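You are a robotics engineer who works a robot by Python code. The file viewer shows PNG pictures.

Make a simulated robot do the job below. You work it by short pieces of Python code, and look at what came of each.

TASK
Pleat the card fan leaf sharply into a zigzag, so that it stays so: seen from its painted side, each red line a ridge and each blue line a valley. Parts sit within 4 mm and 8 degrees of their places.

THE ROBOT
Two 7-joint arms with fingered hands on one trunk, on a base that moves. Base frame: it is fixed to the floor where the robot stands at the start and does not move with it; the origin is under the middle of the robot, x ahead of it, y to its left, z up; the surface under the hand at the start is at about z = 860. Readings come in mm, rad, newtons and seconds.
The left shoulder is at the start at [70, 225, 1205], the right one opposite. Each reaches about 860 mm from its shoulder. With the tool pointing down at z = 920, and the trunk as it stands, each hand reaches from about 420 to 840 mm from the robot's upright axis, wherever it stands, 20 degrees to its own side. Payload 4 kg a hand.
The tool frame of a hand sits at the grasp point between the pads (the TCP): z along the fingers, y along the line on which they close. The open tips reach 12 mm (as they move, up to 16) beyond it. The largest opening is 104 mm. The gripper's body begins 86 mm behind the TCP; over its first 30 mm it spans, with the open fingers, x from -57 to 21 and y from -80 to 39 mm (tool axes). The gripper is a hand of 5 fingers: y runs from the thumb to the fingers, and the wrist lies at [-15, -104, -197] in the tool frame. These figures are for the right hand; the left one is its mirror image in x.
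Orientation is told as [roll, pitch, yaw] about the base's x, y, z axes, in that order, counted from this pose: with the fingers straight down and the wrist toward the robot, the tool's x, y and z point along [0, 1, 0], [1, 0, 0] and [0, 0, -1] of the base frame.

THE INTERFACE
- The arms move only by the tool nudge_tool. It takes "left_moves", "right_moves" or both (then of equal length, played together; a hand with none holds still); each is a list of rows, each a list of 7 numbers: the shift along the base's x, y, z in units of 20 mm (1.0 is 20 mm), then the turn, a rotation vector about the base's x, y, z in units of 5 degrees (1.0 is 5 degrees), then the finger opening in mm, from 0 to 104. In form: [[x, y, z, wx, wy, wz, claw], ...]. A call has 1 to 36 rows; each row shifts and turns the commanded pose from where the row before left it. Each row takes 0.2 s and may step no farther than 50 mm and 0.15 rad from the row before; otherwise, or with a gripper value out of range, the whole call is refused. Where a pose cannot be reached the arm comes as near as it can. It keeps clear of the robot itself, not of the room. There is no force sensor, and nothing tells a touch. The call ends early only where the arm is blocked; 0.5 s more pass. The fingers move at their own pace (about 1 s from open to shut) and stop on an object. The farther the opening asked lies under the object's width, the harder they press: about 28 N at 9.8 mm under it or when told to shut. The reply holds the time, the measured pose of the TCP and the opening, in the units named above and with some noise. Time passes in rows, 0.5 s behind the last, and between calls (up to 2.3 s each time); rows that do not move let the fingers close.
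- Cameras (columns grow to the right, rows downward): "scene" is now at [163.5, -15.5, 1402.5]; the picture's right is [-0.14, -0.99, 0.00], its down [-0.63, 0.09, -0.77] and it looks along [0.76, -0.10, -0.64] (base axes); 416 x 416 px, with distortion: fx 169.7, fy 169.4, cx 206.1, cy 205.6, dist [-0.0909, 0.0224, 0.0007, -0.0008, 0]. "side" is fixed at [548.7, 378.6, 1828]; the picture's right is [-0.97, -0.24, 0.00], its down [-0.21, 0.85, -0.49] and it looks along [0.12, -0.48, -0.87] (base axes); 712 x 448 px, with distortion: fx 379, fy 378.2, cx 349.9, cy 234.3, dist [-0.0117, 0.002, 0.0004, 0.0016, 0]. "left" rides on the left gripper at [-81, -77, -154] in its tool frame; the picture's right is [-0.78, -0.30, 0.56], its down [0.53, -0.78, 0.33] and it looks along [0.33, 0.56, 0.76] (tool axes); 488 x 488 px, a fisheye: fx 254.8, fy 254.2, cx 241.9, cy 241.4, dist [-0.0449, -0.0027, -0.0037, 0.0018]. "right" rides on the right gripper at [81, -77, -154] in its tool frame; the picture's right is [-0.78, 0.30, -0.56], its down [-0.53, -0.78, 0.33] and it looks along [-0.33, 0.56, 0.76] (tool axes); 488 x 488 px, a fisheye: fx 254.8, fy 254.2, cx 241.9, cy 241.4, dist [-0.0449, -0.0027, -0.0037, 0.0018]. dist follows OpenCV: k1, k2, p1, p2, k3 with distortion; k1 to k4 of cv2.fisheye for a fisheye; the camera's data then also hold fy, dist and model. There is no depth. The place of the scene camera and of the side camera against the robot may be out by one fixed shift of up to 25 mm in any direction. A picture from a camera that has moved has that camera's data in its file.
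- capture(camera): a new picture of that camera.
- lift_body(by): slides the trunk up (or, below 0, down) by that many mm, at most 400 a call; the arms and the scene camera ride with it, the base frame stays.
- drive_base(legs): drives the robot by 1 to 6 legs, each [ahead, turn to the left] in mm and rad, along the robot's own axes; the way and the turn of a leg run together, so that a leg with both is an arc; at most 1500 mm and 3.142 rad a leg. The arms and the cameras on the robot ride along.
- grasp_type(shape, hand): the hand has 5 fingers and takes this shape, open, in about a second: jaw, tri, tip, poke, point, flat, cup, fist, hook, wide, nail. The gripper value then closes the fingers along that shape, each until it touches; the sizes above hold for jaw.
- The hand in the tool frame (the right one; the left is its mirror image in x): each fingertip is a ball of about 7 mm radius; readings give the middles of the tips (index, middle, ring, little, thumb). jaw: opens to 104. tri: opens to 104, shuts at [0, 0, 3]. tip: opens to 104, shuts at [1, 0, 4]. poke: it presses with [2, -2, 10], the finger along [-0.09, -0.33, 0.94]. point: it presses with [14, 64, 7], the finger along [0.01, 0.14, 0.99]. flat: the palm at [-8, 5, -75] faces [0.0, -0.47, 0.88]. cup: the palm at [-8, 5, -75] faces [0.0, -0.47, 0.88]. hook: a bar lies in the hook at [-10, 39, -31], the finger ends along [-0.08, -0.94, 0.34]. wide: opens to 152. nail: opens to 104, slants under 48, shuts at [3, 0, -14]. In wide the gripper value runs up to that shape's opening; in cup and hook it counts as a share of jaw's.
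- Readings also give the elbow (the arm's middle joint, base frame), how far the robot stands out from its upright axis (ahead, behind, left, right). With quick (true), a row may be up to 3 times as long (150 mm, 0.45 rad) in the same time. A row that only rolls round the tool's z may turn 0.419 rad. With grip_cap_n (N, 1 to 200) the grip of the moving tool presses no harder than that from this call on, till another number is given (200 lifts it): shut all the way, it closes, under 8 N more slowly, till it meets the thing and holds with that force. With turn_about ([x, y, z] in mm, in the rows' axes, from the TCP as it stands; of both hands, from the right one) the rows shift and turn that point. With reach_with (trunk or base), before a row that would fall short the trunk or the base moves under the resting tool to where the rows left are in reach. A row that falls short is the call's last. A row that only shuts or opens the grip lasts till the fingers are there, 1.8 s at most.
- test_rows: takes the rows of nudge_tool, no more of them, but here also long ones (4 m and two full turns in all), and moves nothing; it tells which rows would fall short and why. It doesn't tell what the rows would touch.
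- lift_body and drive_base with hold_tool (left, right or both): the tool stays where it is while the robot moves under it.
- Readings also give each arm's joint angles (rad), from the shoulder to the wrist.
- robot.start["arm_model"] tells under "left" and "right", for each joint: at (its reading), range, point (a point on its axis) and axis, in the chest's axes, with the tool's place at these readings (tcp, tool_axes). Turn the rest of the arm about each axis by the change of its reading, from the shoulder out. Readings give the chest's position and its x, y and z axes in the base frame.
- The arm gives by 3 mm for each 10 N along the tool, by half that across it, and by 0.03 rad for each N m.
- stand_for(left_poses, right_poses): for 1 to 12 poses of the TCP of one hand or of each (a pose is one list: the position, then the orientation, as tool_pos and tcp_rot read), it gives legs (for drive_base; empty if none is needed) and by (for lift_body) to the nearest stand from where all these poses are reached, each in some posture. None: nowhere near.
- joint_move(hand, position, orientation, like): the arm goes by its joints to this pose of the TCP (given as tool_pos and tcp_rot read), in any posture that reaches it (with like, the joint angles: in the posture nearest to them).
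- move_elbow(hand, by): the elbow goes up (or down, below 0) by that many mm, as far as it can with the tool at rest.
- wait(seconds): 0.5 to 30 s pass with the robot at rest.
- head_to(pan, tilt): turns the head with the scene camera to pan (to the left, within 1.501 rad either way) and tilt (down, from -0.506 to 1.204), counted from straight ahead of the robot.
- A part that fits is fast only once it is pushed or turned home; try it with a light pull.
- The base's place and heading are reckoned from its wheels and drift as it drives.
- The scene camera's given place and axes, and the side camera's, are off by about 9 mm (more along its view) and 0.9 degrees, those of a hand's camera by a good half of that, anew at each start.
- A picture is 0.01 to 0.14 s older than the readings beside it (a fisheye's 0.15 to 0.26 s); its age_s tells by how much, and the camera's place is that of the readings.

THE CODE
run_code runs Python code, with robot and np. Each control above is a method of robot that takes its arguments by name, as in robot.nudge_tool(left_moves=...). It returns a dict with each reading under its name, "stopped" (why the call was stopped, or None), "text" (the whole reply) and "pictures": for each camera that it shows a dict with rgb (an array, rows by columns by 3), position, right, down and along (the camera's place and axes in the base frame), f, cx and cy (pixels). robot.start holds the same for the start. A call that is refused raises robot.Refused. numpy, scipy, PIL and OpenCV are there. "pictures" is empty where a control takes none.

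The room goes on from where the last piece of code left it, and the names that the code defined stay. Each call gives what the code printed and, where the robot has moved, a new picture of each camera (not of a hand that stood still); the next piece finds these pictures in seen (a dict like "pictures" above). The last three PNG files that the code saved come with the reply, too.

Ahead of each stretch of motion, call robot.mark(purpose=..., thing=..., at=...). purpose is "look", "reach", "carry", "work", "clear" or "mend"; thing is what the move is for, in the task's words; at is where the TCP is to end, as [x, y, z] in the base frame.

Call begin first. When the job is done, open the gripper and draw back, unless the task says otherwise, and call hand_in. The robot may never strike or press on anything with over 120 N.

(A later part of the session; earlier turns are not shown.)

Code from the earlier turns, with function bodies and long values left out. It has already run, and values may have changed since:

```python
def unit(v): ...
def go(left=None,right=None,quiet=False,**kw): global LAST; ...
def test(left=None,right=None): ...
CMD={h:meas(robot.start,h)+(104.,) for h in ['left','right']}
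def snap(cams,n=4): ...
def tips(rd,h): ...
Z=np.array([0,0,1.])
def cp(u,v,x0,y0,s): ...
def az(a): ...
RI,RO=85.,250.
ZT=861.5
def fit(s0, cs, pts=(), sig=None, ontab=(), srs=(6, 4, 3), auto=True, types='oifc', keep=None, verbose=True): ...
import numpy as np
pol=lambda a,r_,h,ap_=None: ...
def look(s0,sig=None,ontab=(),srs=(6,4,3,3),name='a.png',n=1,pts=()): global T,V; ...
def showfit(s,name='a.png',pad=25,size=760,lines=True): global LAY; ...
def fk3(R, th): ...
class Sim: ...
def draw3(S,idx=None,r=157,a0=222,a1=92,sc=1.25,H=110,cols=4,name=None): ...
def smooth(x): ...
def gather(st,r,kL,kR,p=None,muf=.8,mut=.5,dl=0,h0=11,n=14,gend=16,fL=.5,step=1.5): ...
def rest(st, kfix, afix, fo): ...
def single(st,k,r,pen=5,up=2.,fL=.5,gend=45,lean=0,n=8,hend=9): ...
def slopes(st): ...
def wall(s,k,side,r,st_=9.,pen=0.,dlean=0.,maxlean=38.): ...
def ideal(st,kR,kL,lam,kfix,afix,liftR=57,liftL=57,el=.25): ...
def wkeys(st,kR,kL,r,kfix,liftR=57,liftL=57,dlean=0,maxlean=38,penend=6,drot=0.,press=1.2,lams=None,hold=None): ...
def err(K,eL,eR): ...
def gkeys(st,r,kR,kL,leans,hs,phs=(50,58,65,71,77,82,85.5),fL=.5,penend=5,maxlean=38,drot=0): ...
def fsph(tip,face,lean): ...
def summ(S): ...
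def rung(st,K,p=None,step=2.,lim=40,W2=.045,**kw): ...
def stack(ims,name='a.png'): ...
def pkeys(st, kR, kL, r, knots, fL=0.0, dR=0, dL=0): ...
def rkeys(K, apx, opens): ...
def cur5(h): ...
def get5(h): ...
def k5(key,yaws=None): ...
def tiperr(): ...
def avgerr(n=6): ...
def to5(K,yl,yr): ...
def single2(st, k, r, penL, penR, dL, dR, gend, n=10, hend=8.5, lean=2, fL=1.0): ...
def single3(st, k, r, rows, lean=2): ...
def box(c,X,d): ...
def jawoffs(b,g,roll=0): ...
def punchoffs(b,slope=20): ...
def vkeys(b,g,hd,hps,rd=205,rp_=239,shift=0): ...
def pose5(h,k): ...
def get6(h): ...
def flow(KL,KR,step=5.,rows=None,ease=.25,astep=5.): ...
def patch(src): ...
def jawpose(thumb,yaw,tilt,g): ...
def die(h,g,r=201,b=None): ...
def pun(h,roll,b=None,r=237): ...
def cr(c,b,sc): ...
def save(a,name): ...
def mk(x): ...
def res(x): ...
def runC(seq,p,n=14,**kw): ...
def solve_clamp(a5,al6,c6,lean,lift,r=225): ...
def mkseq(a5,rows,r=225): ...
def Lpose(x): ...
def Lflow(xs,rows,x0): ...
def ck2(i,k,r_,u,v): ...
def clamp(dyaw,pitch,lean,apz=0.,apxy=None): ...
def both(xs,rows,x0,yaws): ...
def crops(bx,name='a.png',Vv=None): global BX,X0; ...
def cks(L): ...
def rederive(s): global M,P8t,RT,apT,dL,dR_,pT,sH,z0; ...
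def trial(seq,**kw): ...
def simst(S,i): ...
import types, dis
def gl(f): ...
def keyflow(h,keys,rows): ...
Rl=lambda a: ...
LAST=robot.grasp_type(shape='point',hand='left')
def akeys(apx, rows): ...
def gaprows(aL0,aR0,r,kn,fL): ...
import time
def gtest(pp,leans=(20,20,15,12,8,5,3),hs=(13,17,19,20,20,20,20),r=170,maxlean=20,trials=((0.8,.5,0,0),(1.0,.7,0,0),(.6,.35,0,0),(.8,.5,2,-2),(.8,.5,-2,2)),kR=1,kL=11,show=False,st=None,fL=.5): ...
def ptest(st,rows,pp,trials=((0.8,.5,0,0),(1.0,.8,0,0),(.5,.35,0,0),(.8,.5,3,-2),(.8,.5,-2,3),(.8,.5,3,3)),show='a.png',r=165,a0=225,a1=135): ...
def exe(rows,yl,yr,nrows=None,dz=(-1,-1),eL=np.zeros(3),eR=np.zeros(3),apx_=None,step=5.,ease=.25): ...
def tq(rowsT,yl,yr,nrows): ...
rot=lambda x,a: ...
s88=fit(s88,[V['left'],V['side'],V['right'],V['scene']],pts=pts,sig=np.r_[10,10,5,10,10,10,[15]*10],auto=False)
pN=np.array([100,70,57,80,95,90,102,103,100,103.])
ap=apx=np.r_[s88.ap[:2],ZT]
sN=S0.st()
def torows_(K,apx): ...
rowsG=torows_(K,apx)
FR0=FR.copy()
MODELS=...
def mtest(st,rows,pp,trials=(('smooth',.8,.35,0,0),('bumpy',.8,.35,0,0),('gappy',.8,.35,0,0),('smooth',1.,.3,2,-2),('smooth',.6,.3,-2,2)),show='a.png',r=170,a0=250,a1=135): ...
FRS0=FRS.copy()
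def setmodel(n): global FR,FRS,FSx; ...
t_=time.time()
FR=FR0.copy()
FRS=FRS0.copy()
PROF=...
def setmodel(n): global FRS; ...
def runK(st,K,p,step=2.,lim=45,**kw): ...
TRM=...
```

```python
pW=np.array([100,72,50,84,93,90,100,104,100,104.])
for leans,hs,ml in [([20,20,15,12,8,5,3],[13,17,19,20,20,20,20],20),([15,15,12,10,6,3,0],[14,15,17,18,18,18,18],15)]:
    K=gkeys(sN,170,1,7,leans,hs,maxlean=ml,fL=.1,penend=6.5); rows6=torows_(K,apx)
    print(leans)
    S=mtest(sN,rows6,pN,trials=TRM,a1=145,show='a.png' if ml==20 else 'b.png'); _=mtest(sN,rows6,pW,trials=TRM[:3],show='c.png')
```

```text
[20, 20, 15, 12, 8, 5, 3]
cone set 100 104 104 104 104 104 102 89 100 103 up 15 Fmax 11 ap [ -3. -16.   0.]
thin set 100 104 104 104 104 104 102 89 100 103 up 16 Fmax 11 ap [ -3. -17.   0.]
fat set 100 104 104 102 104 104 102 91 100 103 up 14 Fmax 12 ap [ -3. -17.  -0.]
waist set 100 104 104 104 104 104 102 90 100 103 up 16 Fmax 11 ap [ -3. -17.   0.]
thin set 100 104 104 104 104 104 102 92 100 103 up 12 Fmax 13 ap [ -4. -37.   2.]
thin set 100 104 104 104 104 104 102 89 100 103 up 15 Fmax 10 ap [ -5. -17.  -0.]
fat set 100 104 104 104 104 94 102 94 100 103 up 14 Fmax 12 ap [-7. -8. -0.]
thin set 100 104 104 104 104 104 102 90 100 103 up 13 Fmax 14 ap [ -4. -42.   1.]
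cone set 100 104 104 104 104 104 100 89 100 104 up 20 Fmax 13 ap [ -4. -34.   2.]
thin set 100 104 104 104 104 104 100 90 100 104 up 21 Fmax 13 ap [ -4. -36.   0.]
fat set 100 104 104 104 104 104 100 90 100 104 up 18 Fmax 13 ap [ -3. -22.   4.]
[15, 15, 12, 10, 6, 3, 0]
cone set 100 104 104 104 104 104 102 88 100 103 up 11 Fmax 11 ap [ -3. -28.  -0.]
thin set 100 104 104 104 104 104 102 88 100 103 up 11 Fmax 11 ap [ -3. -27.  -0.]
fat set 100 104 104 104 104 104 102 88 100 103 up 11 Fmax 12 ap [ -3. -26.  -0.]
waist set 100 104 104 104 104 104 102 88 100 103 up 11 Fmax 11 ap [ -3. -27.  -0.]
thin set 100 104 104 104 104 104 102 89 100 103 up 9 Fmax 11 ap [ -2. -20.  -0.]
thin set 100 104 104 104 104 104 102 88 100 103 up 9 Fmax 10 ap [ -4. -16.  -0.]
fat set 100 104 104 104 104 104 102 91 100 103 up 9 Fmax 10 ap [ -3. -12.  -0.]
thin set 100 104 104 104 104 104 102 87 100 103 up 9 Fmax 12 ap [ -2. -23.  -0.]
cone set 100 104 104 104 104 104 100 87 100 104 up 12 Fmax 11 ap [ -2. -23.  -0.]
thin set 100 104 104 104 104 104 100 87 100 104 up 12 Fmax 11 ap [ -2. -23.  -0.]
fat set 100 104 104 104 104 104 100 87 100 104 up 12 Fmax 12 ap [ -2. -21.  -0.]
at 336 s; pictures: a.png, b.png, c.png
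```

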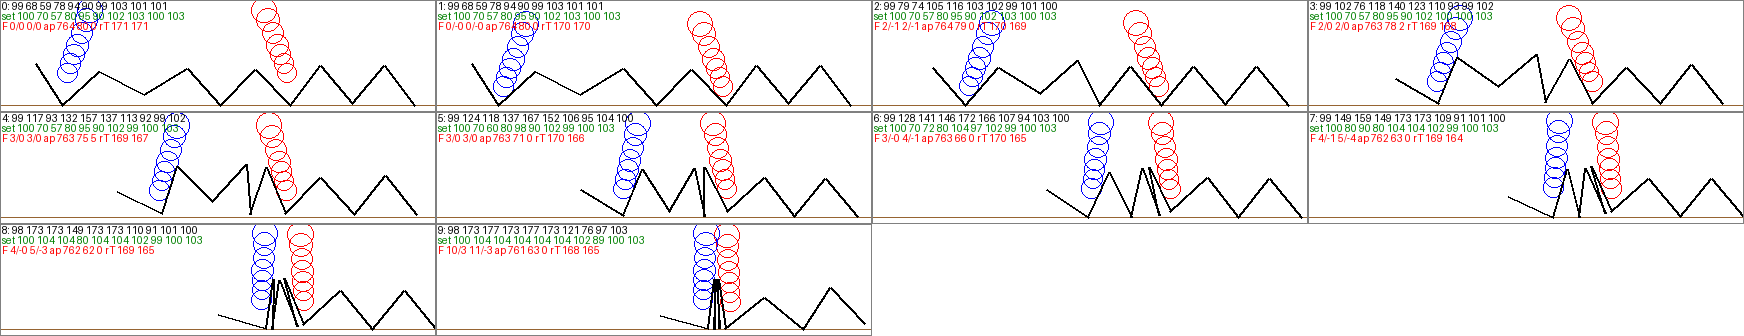

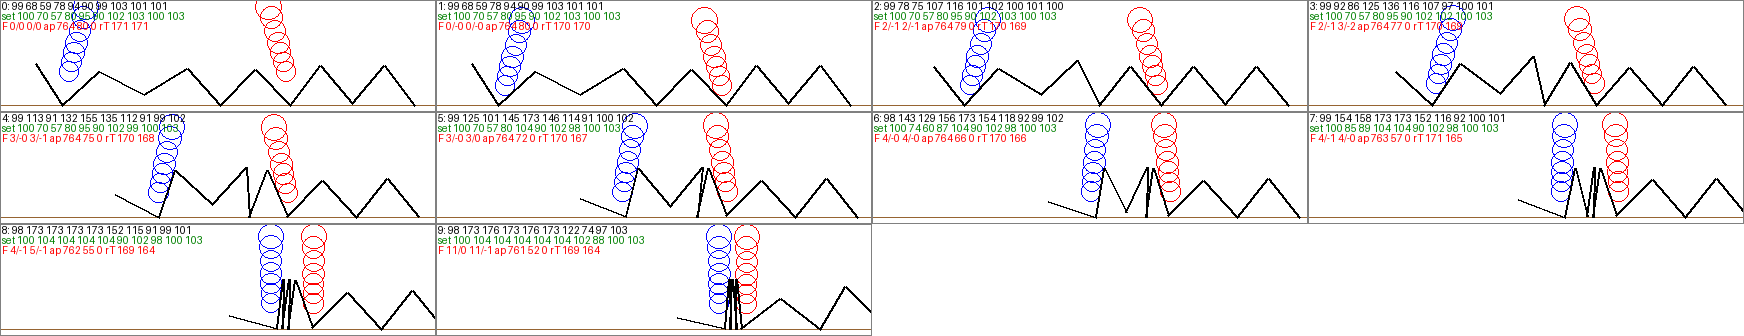

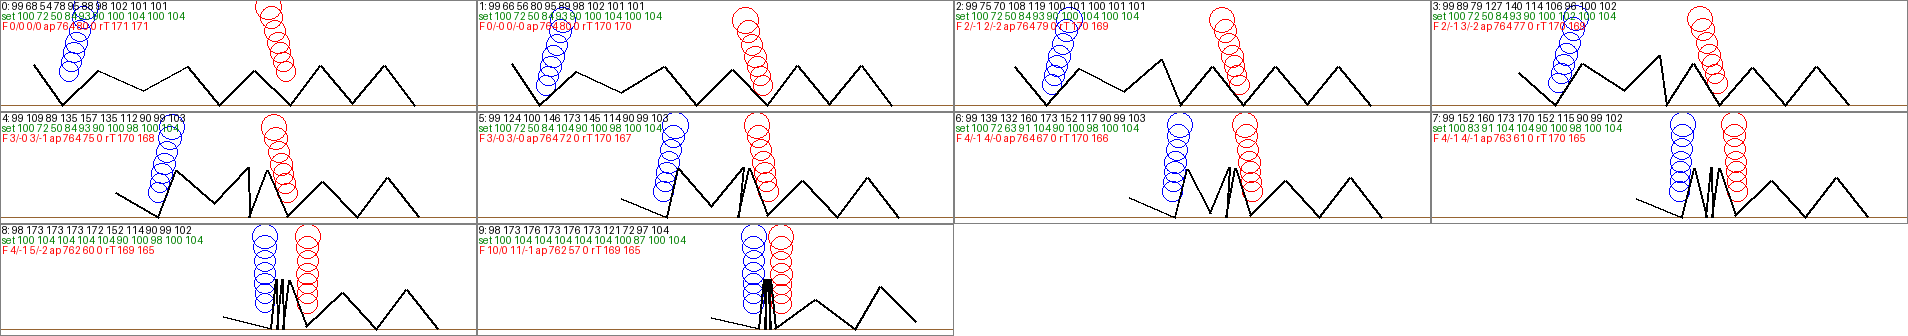

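```python
def rows6f(aL0,aR0,kn,r=170):
    # kn: left offset (mm toward the right), gap, hl, hr, leanL, leanR
    out=[(r,aL0,24,kn[0][4],r,aR0,24,kn[0][5]),(r,aL0,kn[0][2],kn[0][4],r,aR0,kn[0][3],kn[0][5])]
    for dl,g,hl,hr,tl,tr in kn: aL=aL0+np.degrees(dl/r); out.append((r,aL,hl,tl,r,aL+np.degrees(g/r),hr,tr))
    return out
knT=[(2,135,14,14,16,16),(4,112,16,16,17,16),(5,90,17,17,18,13),(6,70,18,17,19,8),(7,52,19,16,20,2),(8,38,19.5,15,20,-6),(9,27,20,14,20,-14),(11,16,20,14,19,-22)]
rows6=rows6f(180,233.8,knT)
S=mtest(sN,rows6,pN,trials=TRM,a1=145); _=mtest(sN,rows6,pW,trials=TRM[:3],show='b.png')
```

```text
cone set 100 104 104 104 104 104 102 98 100 103 up 12 Fmax 13 ap [-5.  3. -1.]
thin set 100 104 104 104 104 104 102 98 100 103 up 12 Fmax 13 ap [-5.  3. -0.]
fat set 100 104 104 104 104 104 102 98 100 103 up 12 Fmax 14 ap [-5. -0. -1.]
waist set 100 104 104 104 104 104 102 98 100 103 up 12 Fmax 13 ap [-5.  3. -1.]
thin set 100 104 104 104 104 104 102 98 100 103 up 12 Fmax 14 ap [-4. -6. -0.]
thin set 100 104 104 104 104 104 102 98 100 103 up 9 Fmax 13 ap [-4. -1. -0.]
fat set 100 104 104 104 104 104 102 99 100 103 up 10 Fmax 9 ap [-5.  1. -0.]
thin set 100 104 104 104 104 104 102 97 100 103 up 9 Fmax 13 ap [ -3. -18.  -0.]
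cone set 100 104 104 104 104 104 100 97 100 104 up 16 Fmax 10 ap [ -3. -12.  -0.]
thin set 100 104 104 104 104 104 100 97 100 104 up 15 Fmax 10 ap [ -3. -13.  -0.]
fat set 100 104 104 104 104 104 100 98 100 104 up 17 Fmax 11 ap [ -3. -11.  -0.]
at 336 s; pictures: a.png, b.png
```

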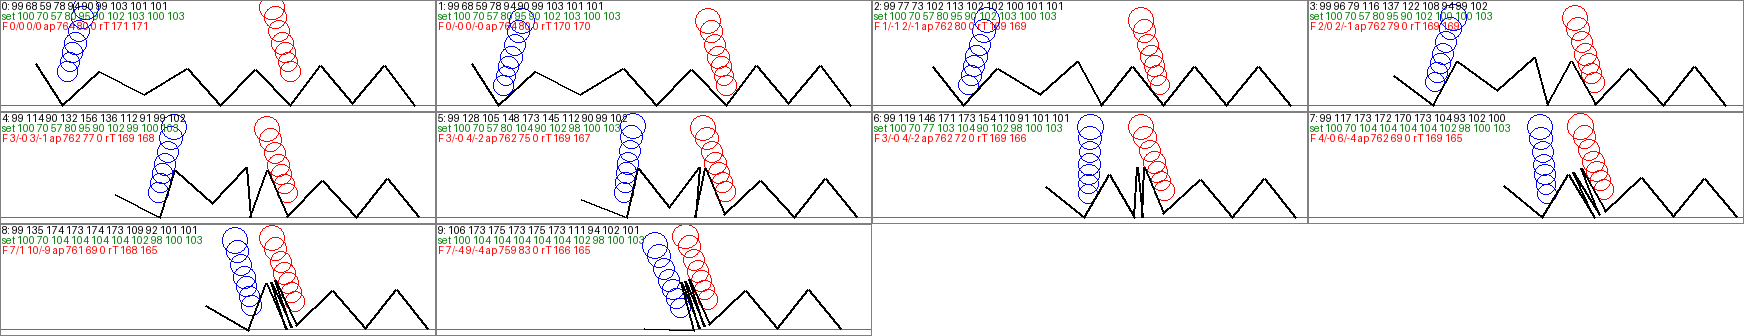

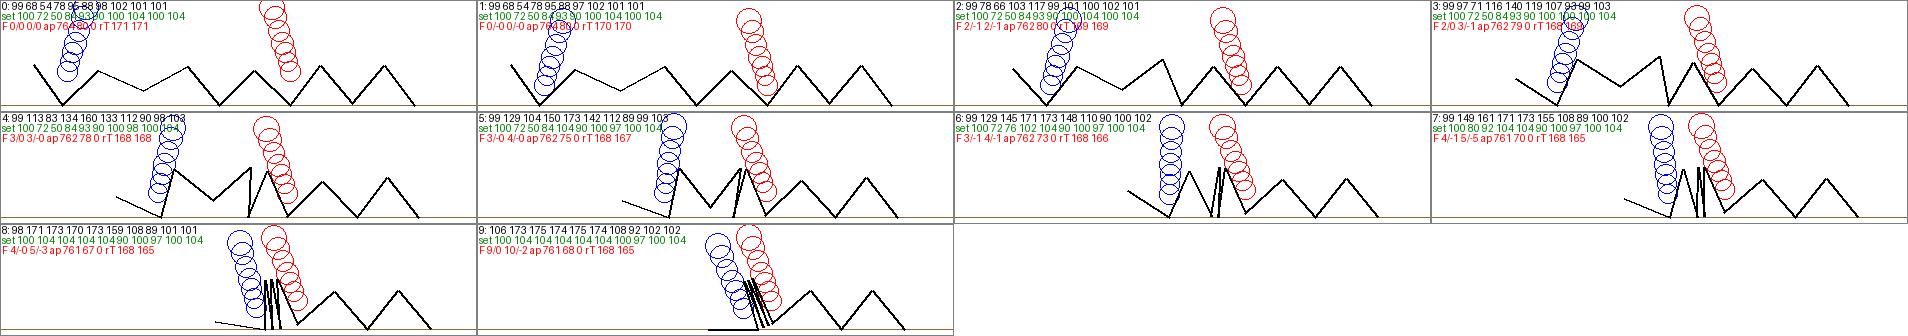

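```python
setmodel('cone')
eL=np.array([1.,.6,1.2]); eR=np.array([0.,-1.0,0.])
hop=[(152,146,38,14,164,185,42,4),(163,163,47,14,167,208,48,10),(170,178,40,16,170,230,42,15),(170,180,26,16,170,233.6,26,16),(170,180,15.5,16,170,233.8,14,16)]
PL,PR=exe(hop,[-118,-106,-94,-91,-90],[92,114,133,139,140],nrows=[3,4,4,2,2],eL=eL,eR=eR,ease=0)
print(str(test(PL,PR))[:300])
knT=[(2,135,14,14,16,16),(4,112,16,16,17,16),(5,90,17,17,18,13),(6,70,18,17,18,8),(7,52,19,16,19,2),(8,38,19.5,15,19,-6),(9,27,20,14,18,-14),(11,16,20,14,17,-23)]
rows6=rows6f(180,233.8,knT); yR6=[136,129,122,115,109,104,100,97]; yL6=np.linspace(-89,-85,8)
sv=dict(CMD); CMD['left'],CMD['right']=PL[-1],PR[-1]
PL2,PR2=exe(rows6[2:],yL6,yR6,nrows=[3,3,3,3,3,2,2,3],eL=eL,eR=eR,ease=0); CMD.update(sv)
print(str(test(PL[2::3]+PL2[::2]+PL2[-1:],PR[2::3]+PR2[::2]+PR2[-1:]))[:700])
```

```text
right hand would fall short: row 11, 12, 13 (row 11: the arm is stretched; short by 6.0 mm and 0.035 rad; no clear posture reaches the last pose from here; it does with the base 100.0 mm ahead and 0.0 to the left; it does with the tool turned by [-0.297, -0.419, -0.087] rad about the base axes; with
right hand would fall short: row 4, 5, 6 (row 4: the arm is stretched; short by 14.0 mm and 0.087 rad; another posture of the arm reaches the last pose; with reach_with the robot looks for a place from which the rows are in reach)
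left fingertips at the last pose, as now bent (base frame): [[594.0, 69.0, 880.0], [605.0, 108.0, 966.0], [619.0, 108.0, 974.0], [630.0, 107.0, 979.0], [584.0, 87.0, 918.0]]
right fingertips at the last pose, as now bent (base frame): [[596.0, 53.0, 875.0], [619.0, -28.0, 915.0], [635.0, -31.0, 923.0], [646.0, -31.0, 929.0], [592.0, 15.0, 892.0]]
at 336 s; pictures: scene, side
```

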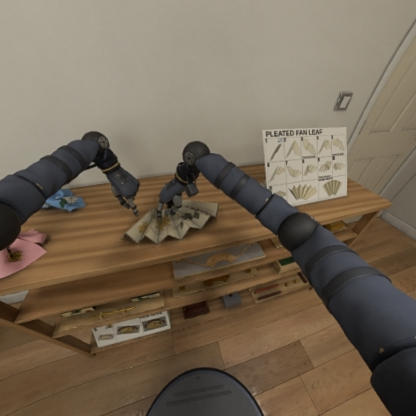

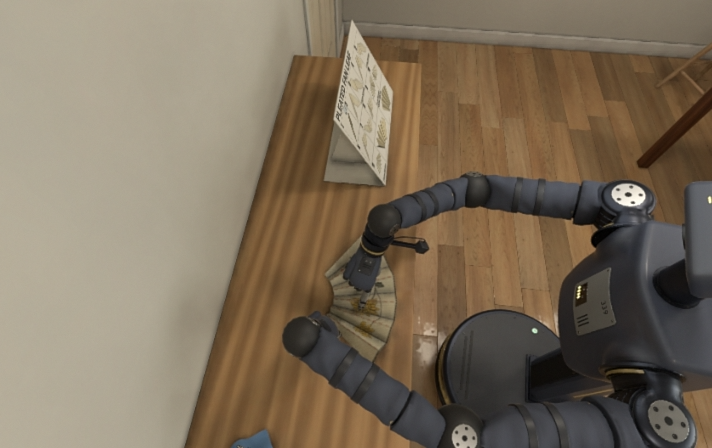

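```python
def exe2(rows,yl,yr,nrows=None,dz=(-1,-1),apx_=None,ease=0):
    a_=ap if apx_ is None else apx_; KL=[];KR=[]
    for x,y1,y2 in zip(rows,yl,yr):
        dl=np.radians(y1-(x[1]+90)); dr=np.radians((x[5]-90)-y2)
        KL.append(np.r_[pol(x[1],x[0],x[2]+dz[0],a_)-eL,y1,8+x[3]*np.cos(dl),10+x[3]*np.sin(dl)])
        KR.append(np.r_[pol(x[5],x[4],x[6]+dz[1],a_)-eR,y2,8+x[7]*np.cos(dr),10+x[7]*np.sin(dr)])
    return flow(KL,KR,rows=nrows,ease=ease)
PL,PR=exe2(hop,[-118,-106,-94,-91,-90],[90,104,116,119,120],nrows=[3,4,4,2,2])
print(str(test(PL,PR))[:300])
yR6=[119,116,112,108,104,101,99,97]
sv=dict(CMD); CMD['left'],CMD['right']=PL[-1],PR[-1]
PL2,PR2=exe2(rows6[2:],yL6,yR6,nrows=[3,3,3,3,3,2,2,3]); CMD.update(sv)
print(str(test(PL[2::3]+PL2[::2]+PL2[-1:],PR[2::3]+PR2[::2]+PR2[-1:]))[:700])
# check finger direction of the last approach pose
for h,P in (('left',PL),('right',PR)):
    u=-P[-1][1]@unit(np.array([0.01*(1 if h=='right' else -1),.14,.99])); print(h,np.round(u,2))
```

```text
every row is in reach
left fingertips at the last pose, as now bent (base frame): [[594.0, 80.0, 876.0], [608.0, 119.0, 961.0], [622.0, 119.0, 969.0], [633.0, 116.0, 974.0], [586.0, 100.0, 913.0]]
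right fingertips at the last pose, as now bent (base frame): [[664.0, -57.0, 876.0], [690.0, -90.0, 959
every row is in reach
left fingertips at the last pose, as now bent (base frame): [[594.0, 69.0, 881.0], [604.0, 107.0, 966.0], [618.0, 108.0, 974.0], [629.0, 107.0, 979.0], [584.0, 87.0, 918.0]]
right fingertips at the last pose, as now bent (base frame): [[597.0, 53.0, 876.0], [620.0, -28.0, 915.0], [636.0, -31.0, 923.0], [647.0, -31.0, 928.0], [593.0, 15.0, 892.0]]
left [-0.16 -0.27  0.95]
right [-0.35  0.07  0.93]
at 336 s; pictures: scene, side
```

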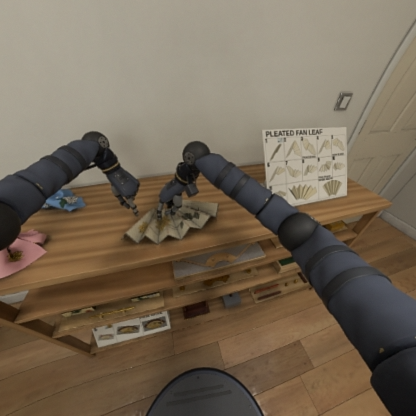

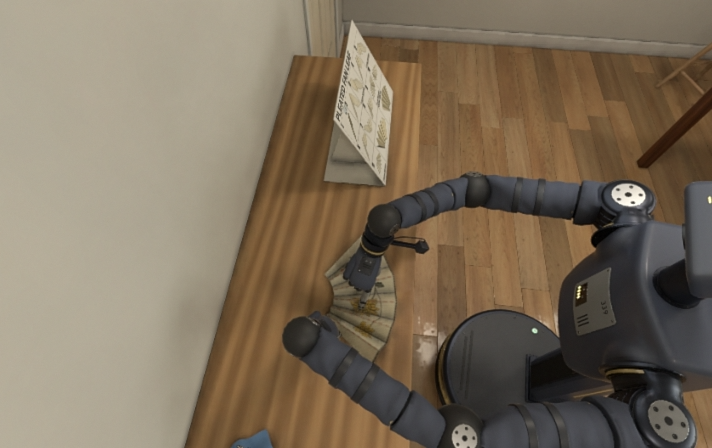

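```python
robot.mark(purpose='reach',thing='card fan leaf',at=[float(x) for x in PR[-1][0]])
go(PL,PR); tiperr()
s89=look(s88,sig=np.r_[5,5,2,3,3,3,[6]*10],n=2)
```

```text
left pos [607.4 138.2 903.9] rpy [  9.7  24.1 -90.4] grip 0.1 err [-0.9  1.   0.4] [ 0.1  0.3 -0.2] q [ 1.58  0.51 -1.49  1.34  1.62 -1.4  -0.83]
right pos [704.  -98.3 902.1] rpy [-16.6  22.6 119.7] grip 0.0 err [ 0.1 -1.   2. ] [ 0.1 -0.1 -0.2] q [ 1.43  0.14 -0.98  0.7   1.32 -1.59 -1.75]
tip err {'left': [0.1, 2.0, 1.0], 'right': [0.1, 0.4, -0.8]} dist 154.3
apex [764.7  79.2 861.9] edge_d 296.7 folds [ -98.6   69.4  -62.5   88.6  -97.6   85.1  -95.2  103.5 -103.5   99.9]
 azim [-119.1 -126.  -134.8 -145.5 -155.4 -162.3 -171.2 -180.   172.6  165.2  157.7  149.9]
 z_out [39.4 -3.5 32.2  8.3 37.9 -4.8 30.6 -5.2 35.8 -5.5 35.  -4.8]
 z_in [13.7 -0.9 11.2  3.1 13.2 -1.3 10.7 -1.5 12.5 -1.6 12.2 -1.3]
 d_out [149.  124.3 100.3  73.9  60.3  50.6  48.6  48.9  57.6  65.5  82.1  99. ]
 sd folds [0.9 1.2 1.1 1.4 1.4 2.  2.3 1.5 3.1 1.3] rms 0.77 [35, 47, 33]
r 172 az 179.2 h 14.3 ['P7 n=14.6 s0=25.4 s1=10.4', 'P8 n=9.0 s0=15.5 s1=20.3']
r 169 az 233.3 h 12.2 ['P1 n=10.0 s0=24.5 s1=10.6', 'P2 n=9.0 s0=11.5 s1=23.7']
at 339 s; pictures: scene, right, left, side, a.png
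```

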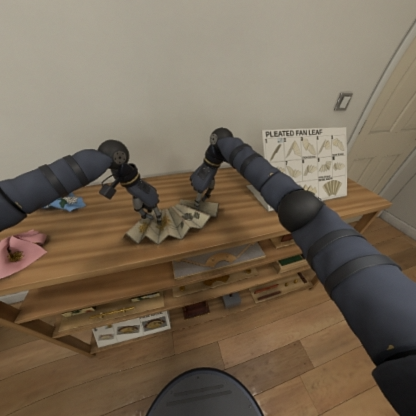

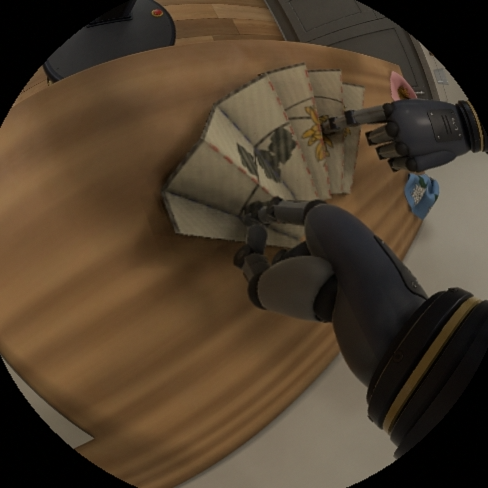

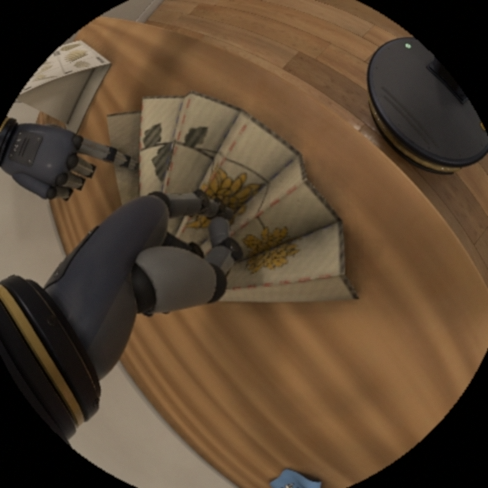

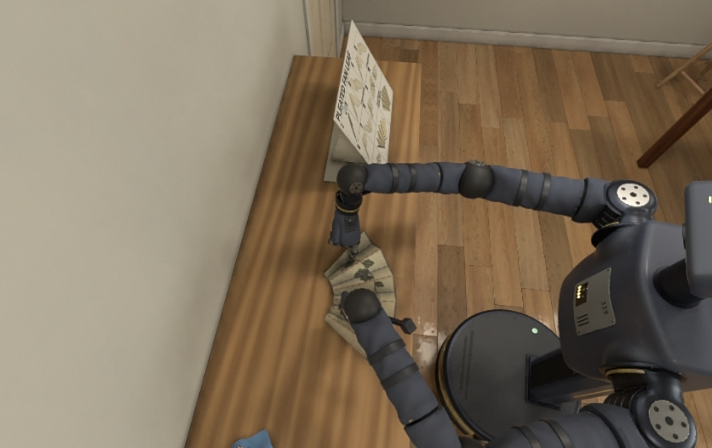

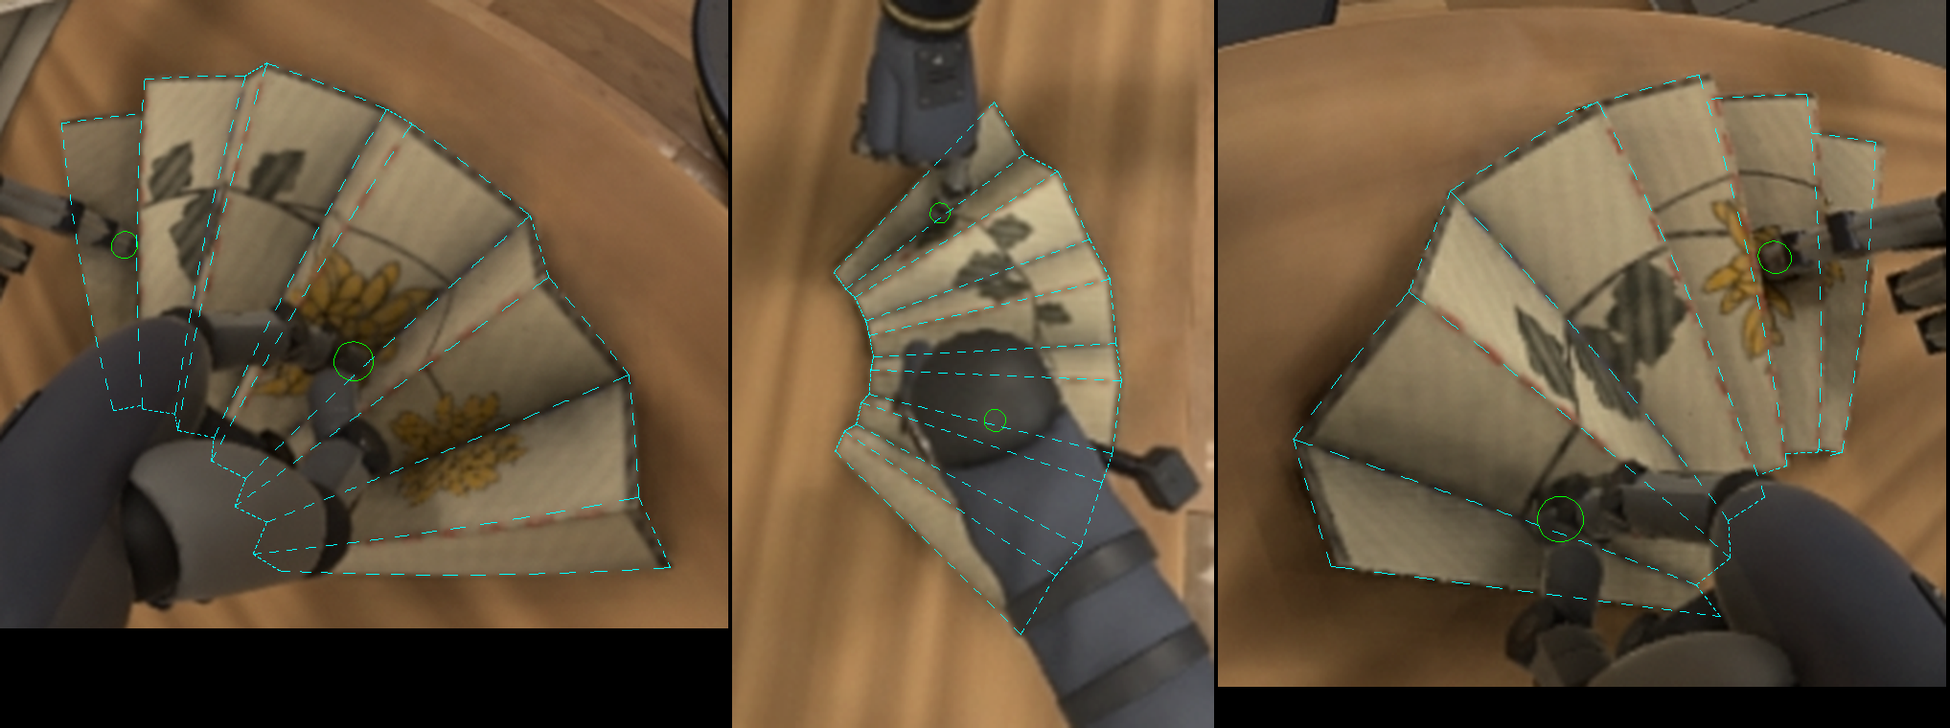

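```python
eL=np.array([.5,1.5,1.]); eR=np.array([0.,-.3,-.5])
PL,PR=exe2(rows6[2:5],yL6[:3],yR6[:3],nrows=[3,3,3])
robot.mark(purpose='work',thing='card fan leaf',at=[float(x) for x in PR[-1][0]])
go(PL,PR); tiperr()
s90=look(simst(S,4),sig=np.r_[8,8,3,4,4,4,[10]*10],n=2,srs=(8,6,4,3))
```

```text
left pos [606.6 130.  907.6] rpy [ 10.1  26.  -87.9] grip 95.8 err [-0.2 -0.7  0.4] [ 0.   0.  -0.1] q [ 1.63  0.48 -1.54  1.35  1.62 -1.4  -0.76]
right pos [654.8 -60.8 904.3] rpy [-11.8  20.9 112.1] grip 96.3 err [ 0.2 -3.8  3.4] [-0.3  0.4 -0.1] q [ 1.38  0.17 -1.    0.96  1.32 -1.64 -1.35]
tip err {'left': [1.1, 0.2, 1.0], 'right': [-0.0, -2.5, 0.6]} dist 89.7
apex [762.2  73.  868.5] edge_d 293.4 folds [-101.3  106.8  -89.9  127.5 -160.5  125.8  -86.8   93.7 -109.5   98.9]
 azim [-137.8 -147.1 -152.8 -161.2 -170.  -171.1 -174.   178.3  168.6  162.3  154.8  146.7]
 z_out [35.6  2.3 48.1 10.6 46.3 -5.7 44.9  4.5 35.1 -9.4 31.4 -7.5]
 z_in [16.8  5.4 21.   8.2 20.4  2.7 19.9  6.2 16.6  1.5 15.3  2.1]
 d_out [ 89.   67.5  61.   48.2  46.7  43.8  46.4  46.6  58.5  67.9  84.3 104.6]
 sd folds [1.5 2.3 1.3 3.6 1.4 3.6 3.4 1.9 3.5 1.4] rms 0.95 [19, 33, 11]
r 167 az 179.7 h 16.0 ['P7 n=3.7 s0=24.2 s1=10.8', 'P8 n=11.0 s0=3.1 s1=31.7']
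r 166 az 211.0 h 17.1 ['P1 n=13.8 s0=30.4 s1=4.0', 'P2 n=1.2 s0=14.3 s1=20.3']
at 342 s; pictures: scene, right, left, side, a.png
```

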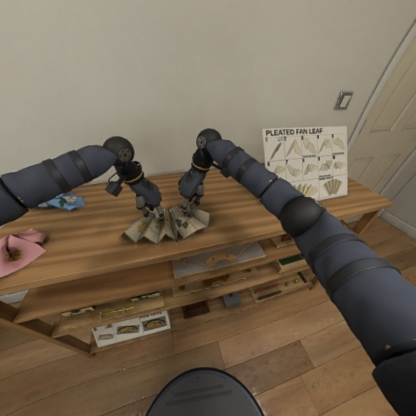

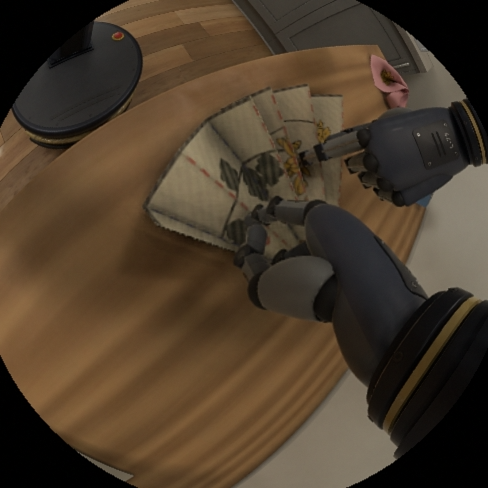

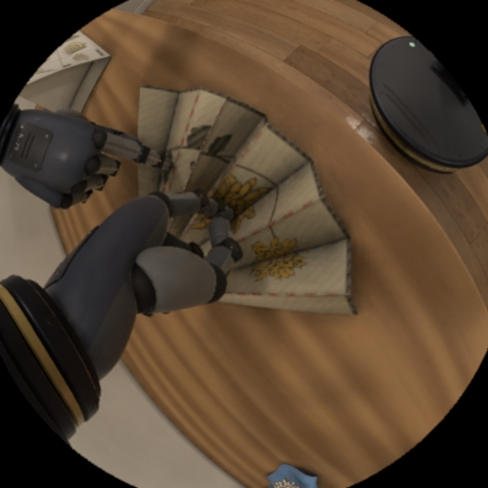

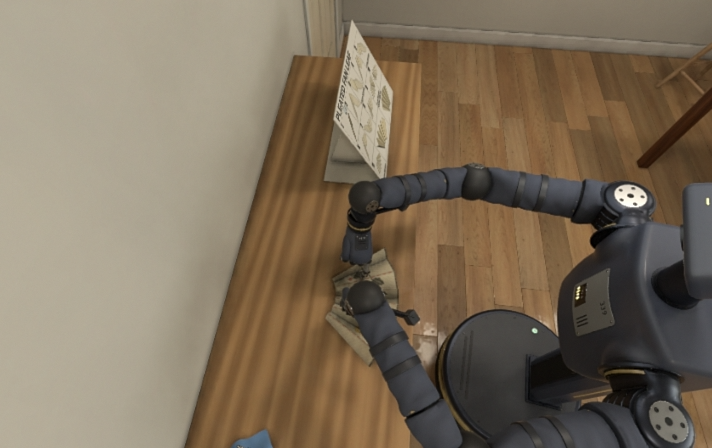

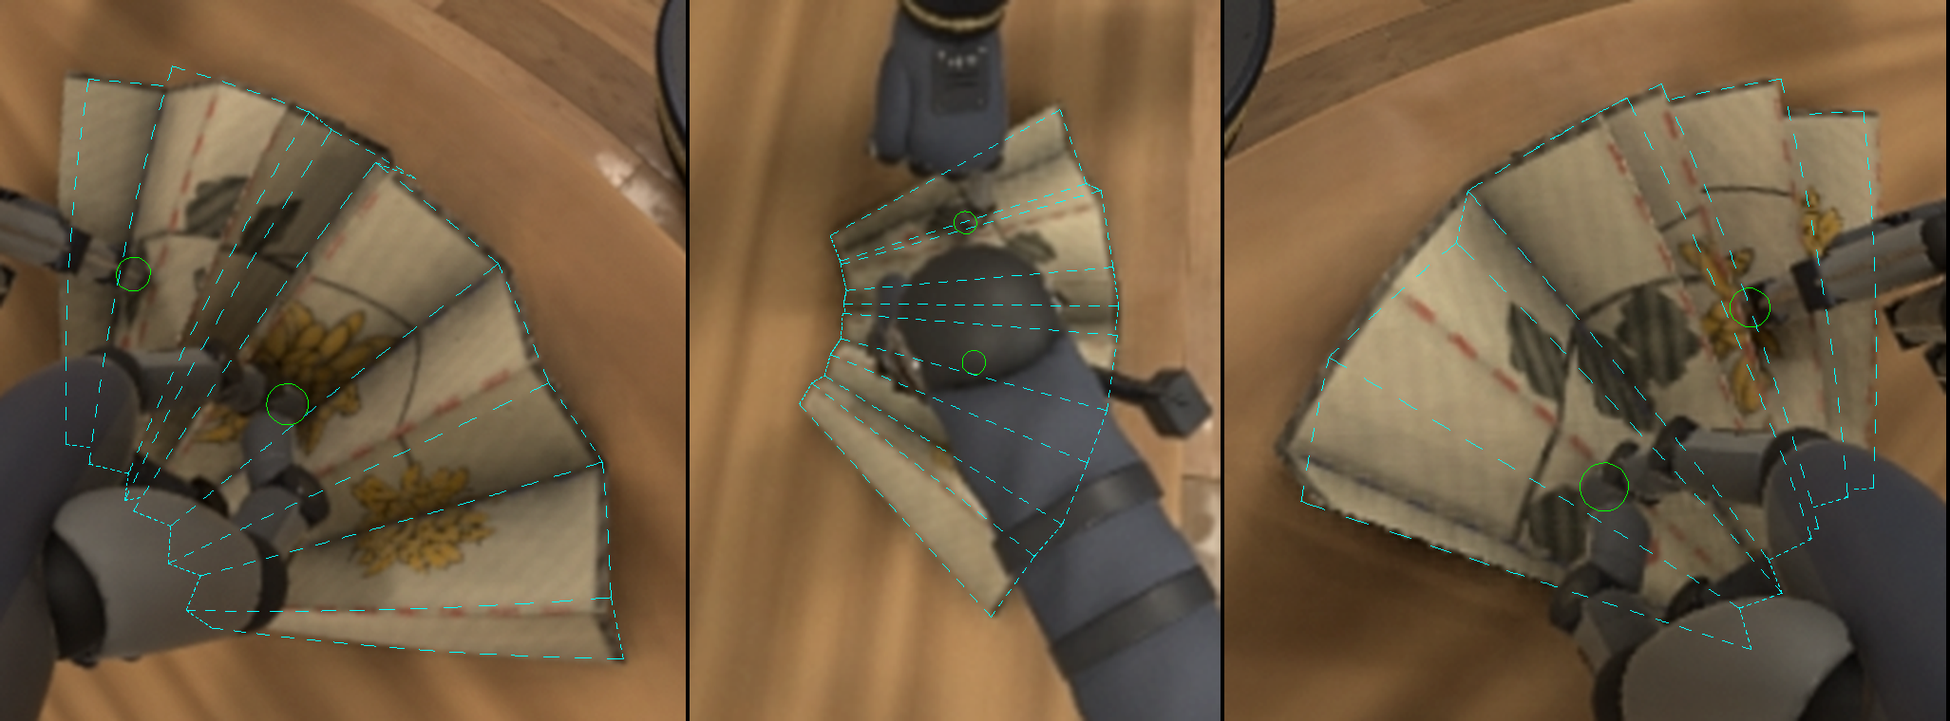

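```python
V=snap(['left','side','right','scene'],6); T=[tips(LAST,'left')[0],tips(LAST,'right')[0]]
crops([('left',(130,75,365,325),3.),('side',(320,240,408,372),5.2),('right',(135,75,350,270),3.4)])
save(cr(V['scene'],(112,190,217,250),13),'b.png')
```

```text
X0 [np.int64(0), np.int64(709), np.int64(1170)]
at 342 s; pictures: a.png, b.png
```

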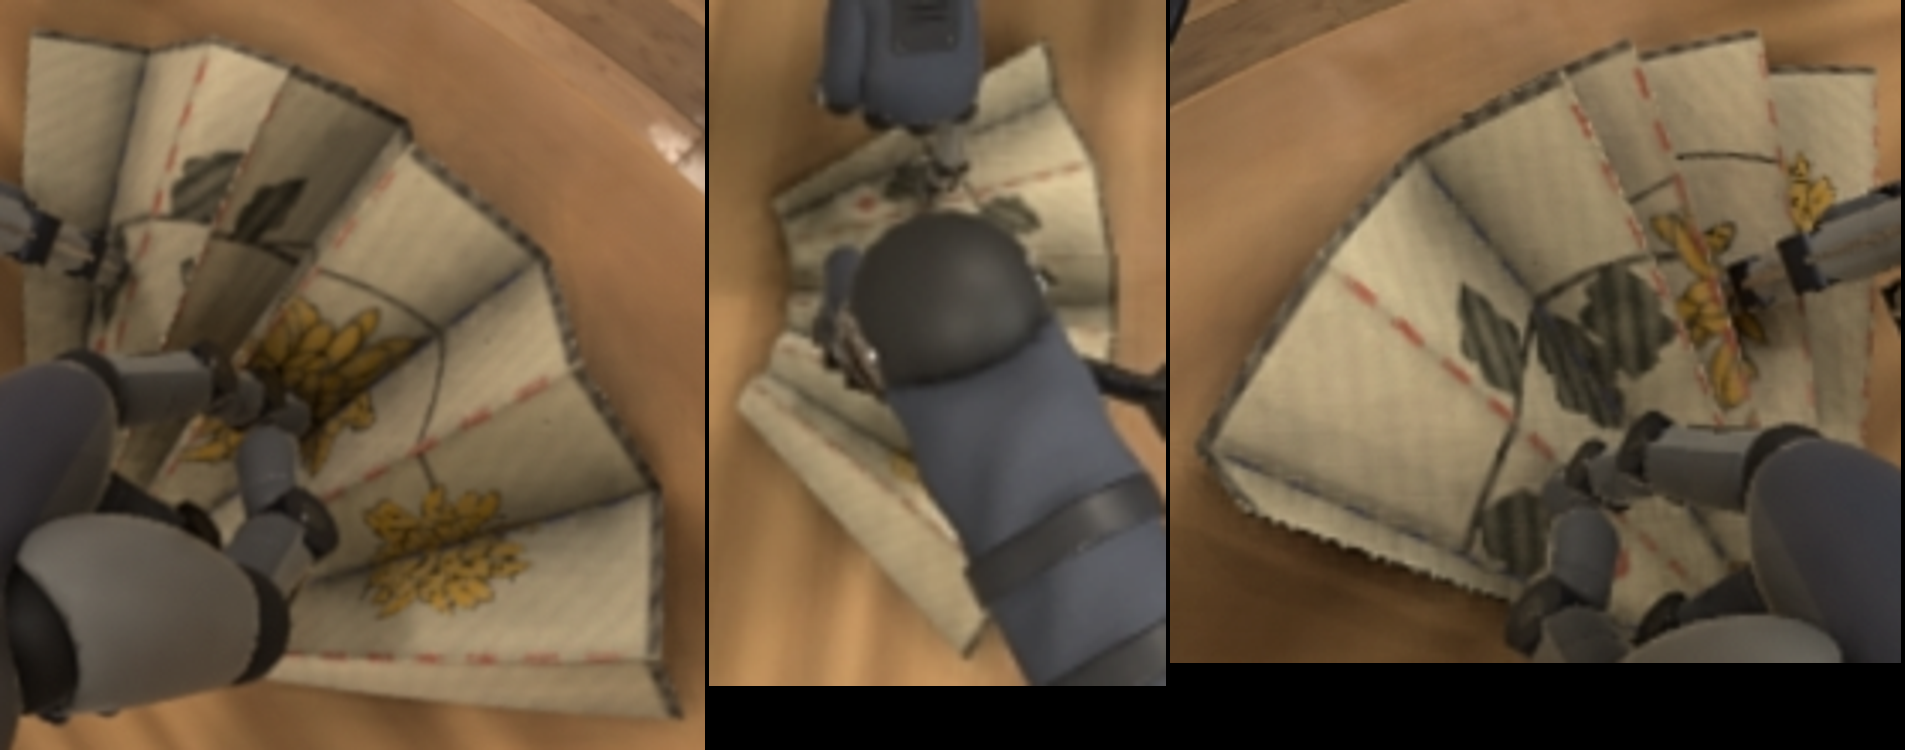

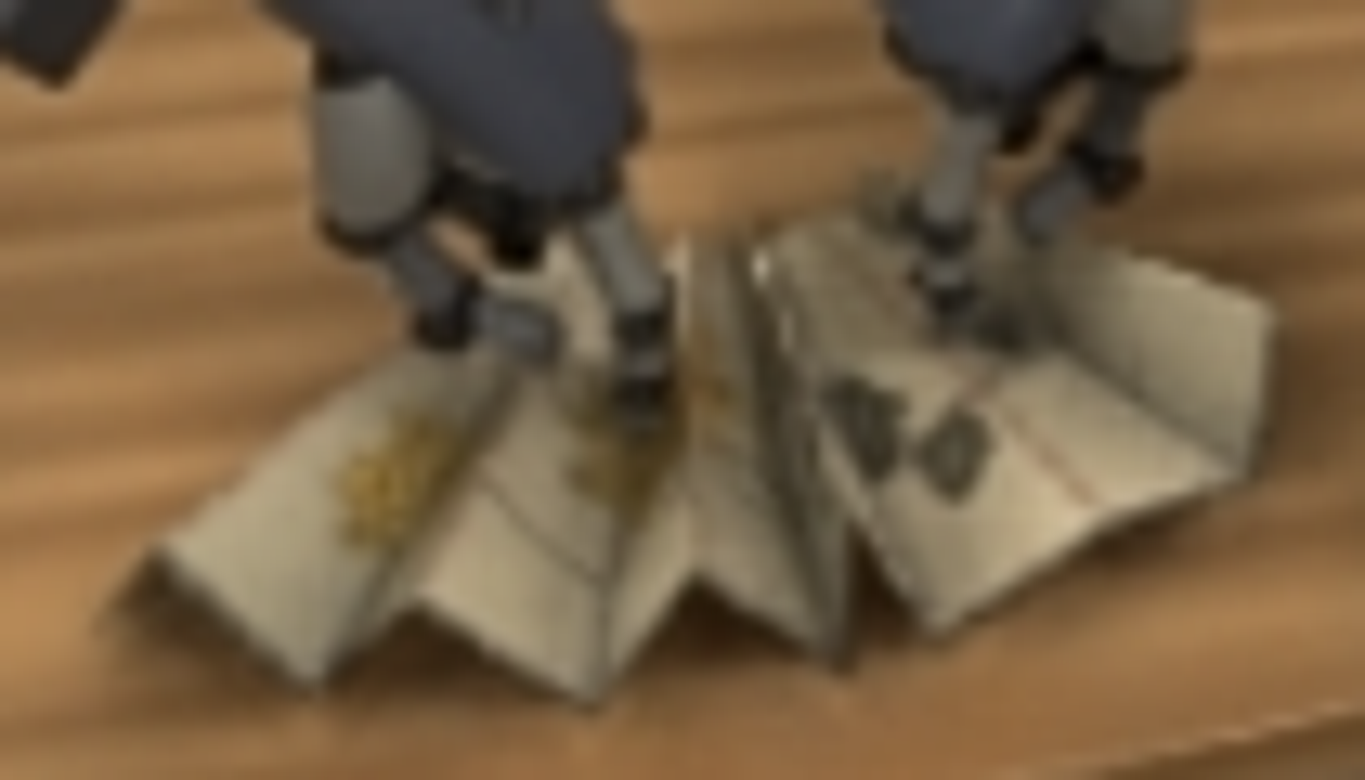

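```python
pts=cks([(0,RO,31,31),(1,RO,151,48),(2,RO,213,38),(4,RO,291,63),(6,RO,417,143),(7,RO,549,257),(8,RO,585,365),(9,RO,661,488),(10,RO,662,660),(11,RO,684,718),
(0,RO,1047,38),(0,RI,772,203),(11,RO,968,658),(11,RI,737,408),
(1,RO,1197,447),(2,RO,1315,258),(3,RO,1415,147),(4,RO,1562,71),(6,RO,1632,41),(8,RO,1758,31),(10,RO,1875,68)])
pts+=[(3,k,RO,cp(u,v,112,190,13)) for k,u,v in [(11,95,630),(10,160,548),(9,313,697),(8,415,602),(7,592,712),(6,697,575),(5,840,672),(4,850,520),(3,935,640),(2,1118,522),(1,1252,482),(0,1278,310)]]
g0=rest(s89,7,178,np.array([-80,25,-80,130,-140,110,-100,100,-100,100.]))
s90=fit(g0,[V['left'],V['side'],V['right'],V['scene']],pts=pts,sig=np.r_[15,15,8,15,15,15,[30]*10],auto=False)
s90=fit(s90,[V['left'],V['side'],V['right'],V['scene']],pts=pts,sig=np.r_[15,15,8,15,15,15,[30]*10],auto=False); s90.V=V
showfit(s90,size=480)
```

```text
apex [760.3  72.2 862.8] edge_d 291.4 folds [ -95.9   39.3  -93.6  156.2 -135.8  108.2 -103.7   96.   -99.6  101.6]
 azim [-137.7 -140.9 -152.1 -163.5 -166.6 -168.4 -175.5  177.6  169.6  161.6  154.   146.5]
 z_out [48.4 -1.8 17.3  0.7 51.  -0.5 41.7 -1.1 37.9 -1.1 39.3 -1.6]
 z_in [17.3  0.2  6.7  1.1 18.2  0.7 15.   0.5 13.7  0.5 14.2  0.3]
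 d_out [ 89.6  78.2  57.4  44.4  47.6  42.   45.   45.2  56.2  66.7  85.6 103. ]
 sd folds [1.3 1.3 1.  1.  0.6 1.2 0.8 0.8 0.9 0.9] rms 0.67 [0, 0, 0, 0]
 pt res [0.5 0.8 0.5 0.1 0.8 0.1 0.8 0.6 0.5 0.2 0.5 0.3 0.5 0.5 0.8 0.8 1.  0.3 1.  0.2 0.2 0.1 0.6 0.2 0.3 0.2 0.5 0.6 1.1 0.4 0.6 0.5 0.5]
apex [760.3  72.1 862.9] edge_d 291.4 folds [ -96.    39.4  -93.6  156.3 -135.8  108.2 -103.7   96.   -99.6  101.7]
 azim [-137.7 -140.9 -152.1 -163.5 -166.6 -168.4 -175.5  177.6  169.6  161.6  154.   146.5]
 z_out [48.4 -1.7 17.3  0.8 51.  -0.5 41.7 -1.1 37.9 -1.1 39.3 -1.5]
 z_in [17.4  0.3  6.8  1.2 18.2  0.7 15.1  0.5 13.8  0.5 14.3  0.4]
 d_out [ 89.5  78.2  57.4  44.4  47.6  42.   45.   45.2  56.2  66.7  85.6 103. ]
 sd folds [1.3 1.3 1.  1.  0.6 1.2 0.8 0.8 0.9 0.9] rms 0.65 [0, 0, 0, 0]
 pt res [0.5 0.8 0.5 0.1 0.8 0.1 0.8 0.6 0.5 0.2 0.5 0.3 0.5 0.5 0.8 0.8 1.  0.3 1.  0.2 0.2 0.1 0.6 0.2 0.3 0.2 0.5 0.6 1.1 0.4 0.6 0.5 0.5]
r 166 az 179.4 h 16.0 ['P7 n=5.1 s0=18.3 s1=16.3', 'P8 n=14.7 s0=8.8 s1=25.7']
r 164 az 211.0 h 17.1 ['P2 n=8.2 s0=27.7 s1=6.5']
at 342 s; pictures: a.png
```

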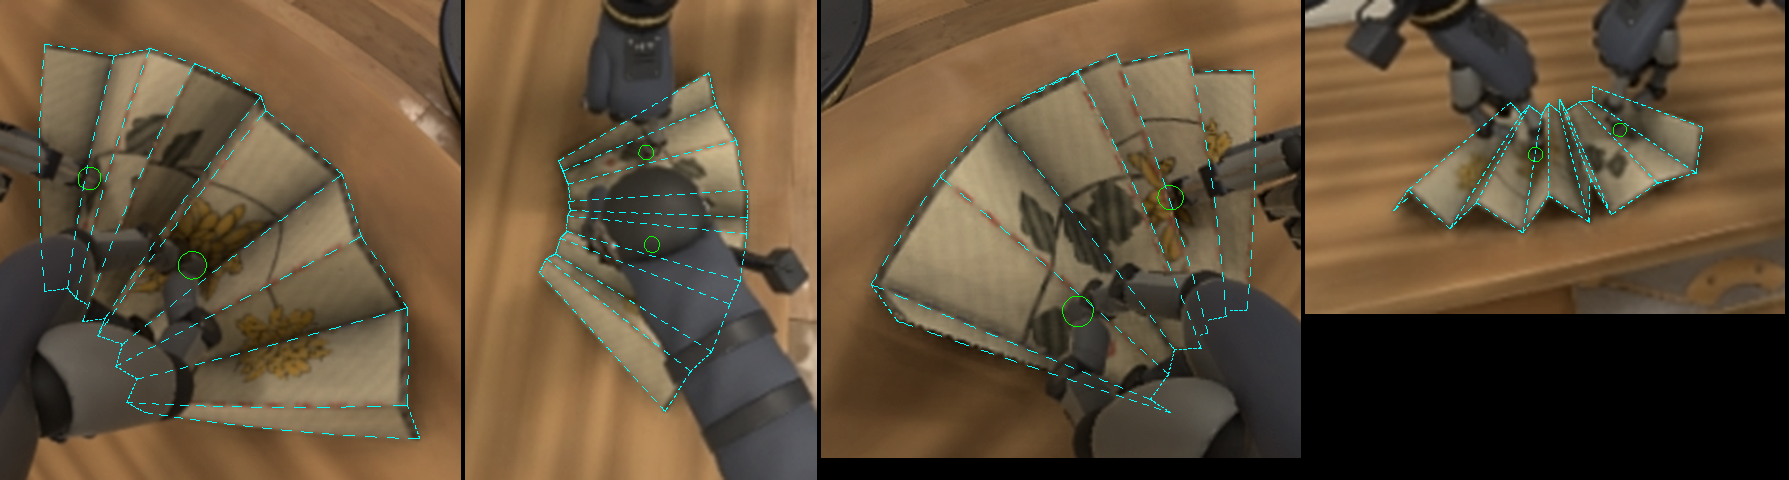

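```python
setmodel('cone')
K3=akeys(apx,rows6[:5])
for muf,mut,dr in [(.8,.35,2),(.6,.35,2),(.5,.35,1),(.5,.5,1),(.4,.35,0),(.4,.35,2),(.3,.3,1),(.6,.6,2)]:
    S_=runK(sN,err(K3,Z*1,Z*dr),pN,muf=muf,mut=mut); print(muf,mut,dr,np.round(S_.st().fo).astype(int),np.round(S_.a,0))
```

```text
0.8 0.35 2 [ -99  107  -98  136 -152  133 -112   92  -99  102] [762.  79.  -0.]
0.6 0.35 2 [ -99  106  -98  138 -152  131 -112   92  -99  103] [762.  80.  -0.]
0.5 0.35 1 [ -99  109  -95  138 -153  129 -112   93  -99  103] [761.  80.  -0.]
0.5 0.5 1 [ -99  108  -97  140 -153  127 -111   93  -99  102] [761.  80.  -0.]
0.4 0.35 0 [ -99  113  -91  139 -155  125 -111   94 -100  102] [761.  81.  -0.]
0.4 0.35 2 [ -99   69  -60   79  -96   93 -100  102 -102  102] [760.  71.  -0.]
0.3 0.3 1 [ -99   65  -60   78  -93   92  -99  103 -101  101] [758.  71.  -0.]
0.6 0.6 2 [ -99  105 -100  140 -151  129 -111   92  -99  103] [762.  80.  -0.]
at 342 s; pictures: none, as the robot has not moved
```

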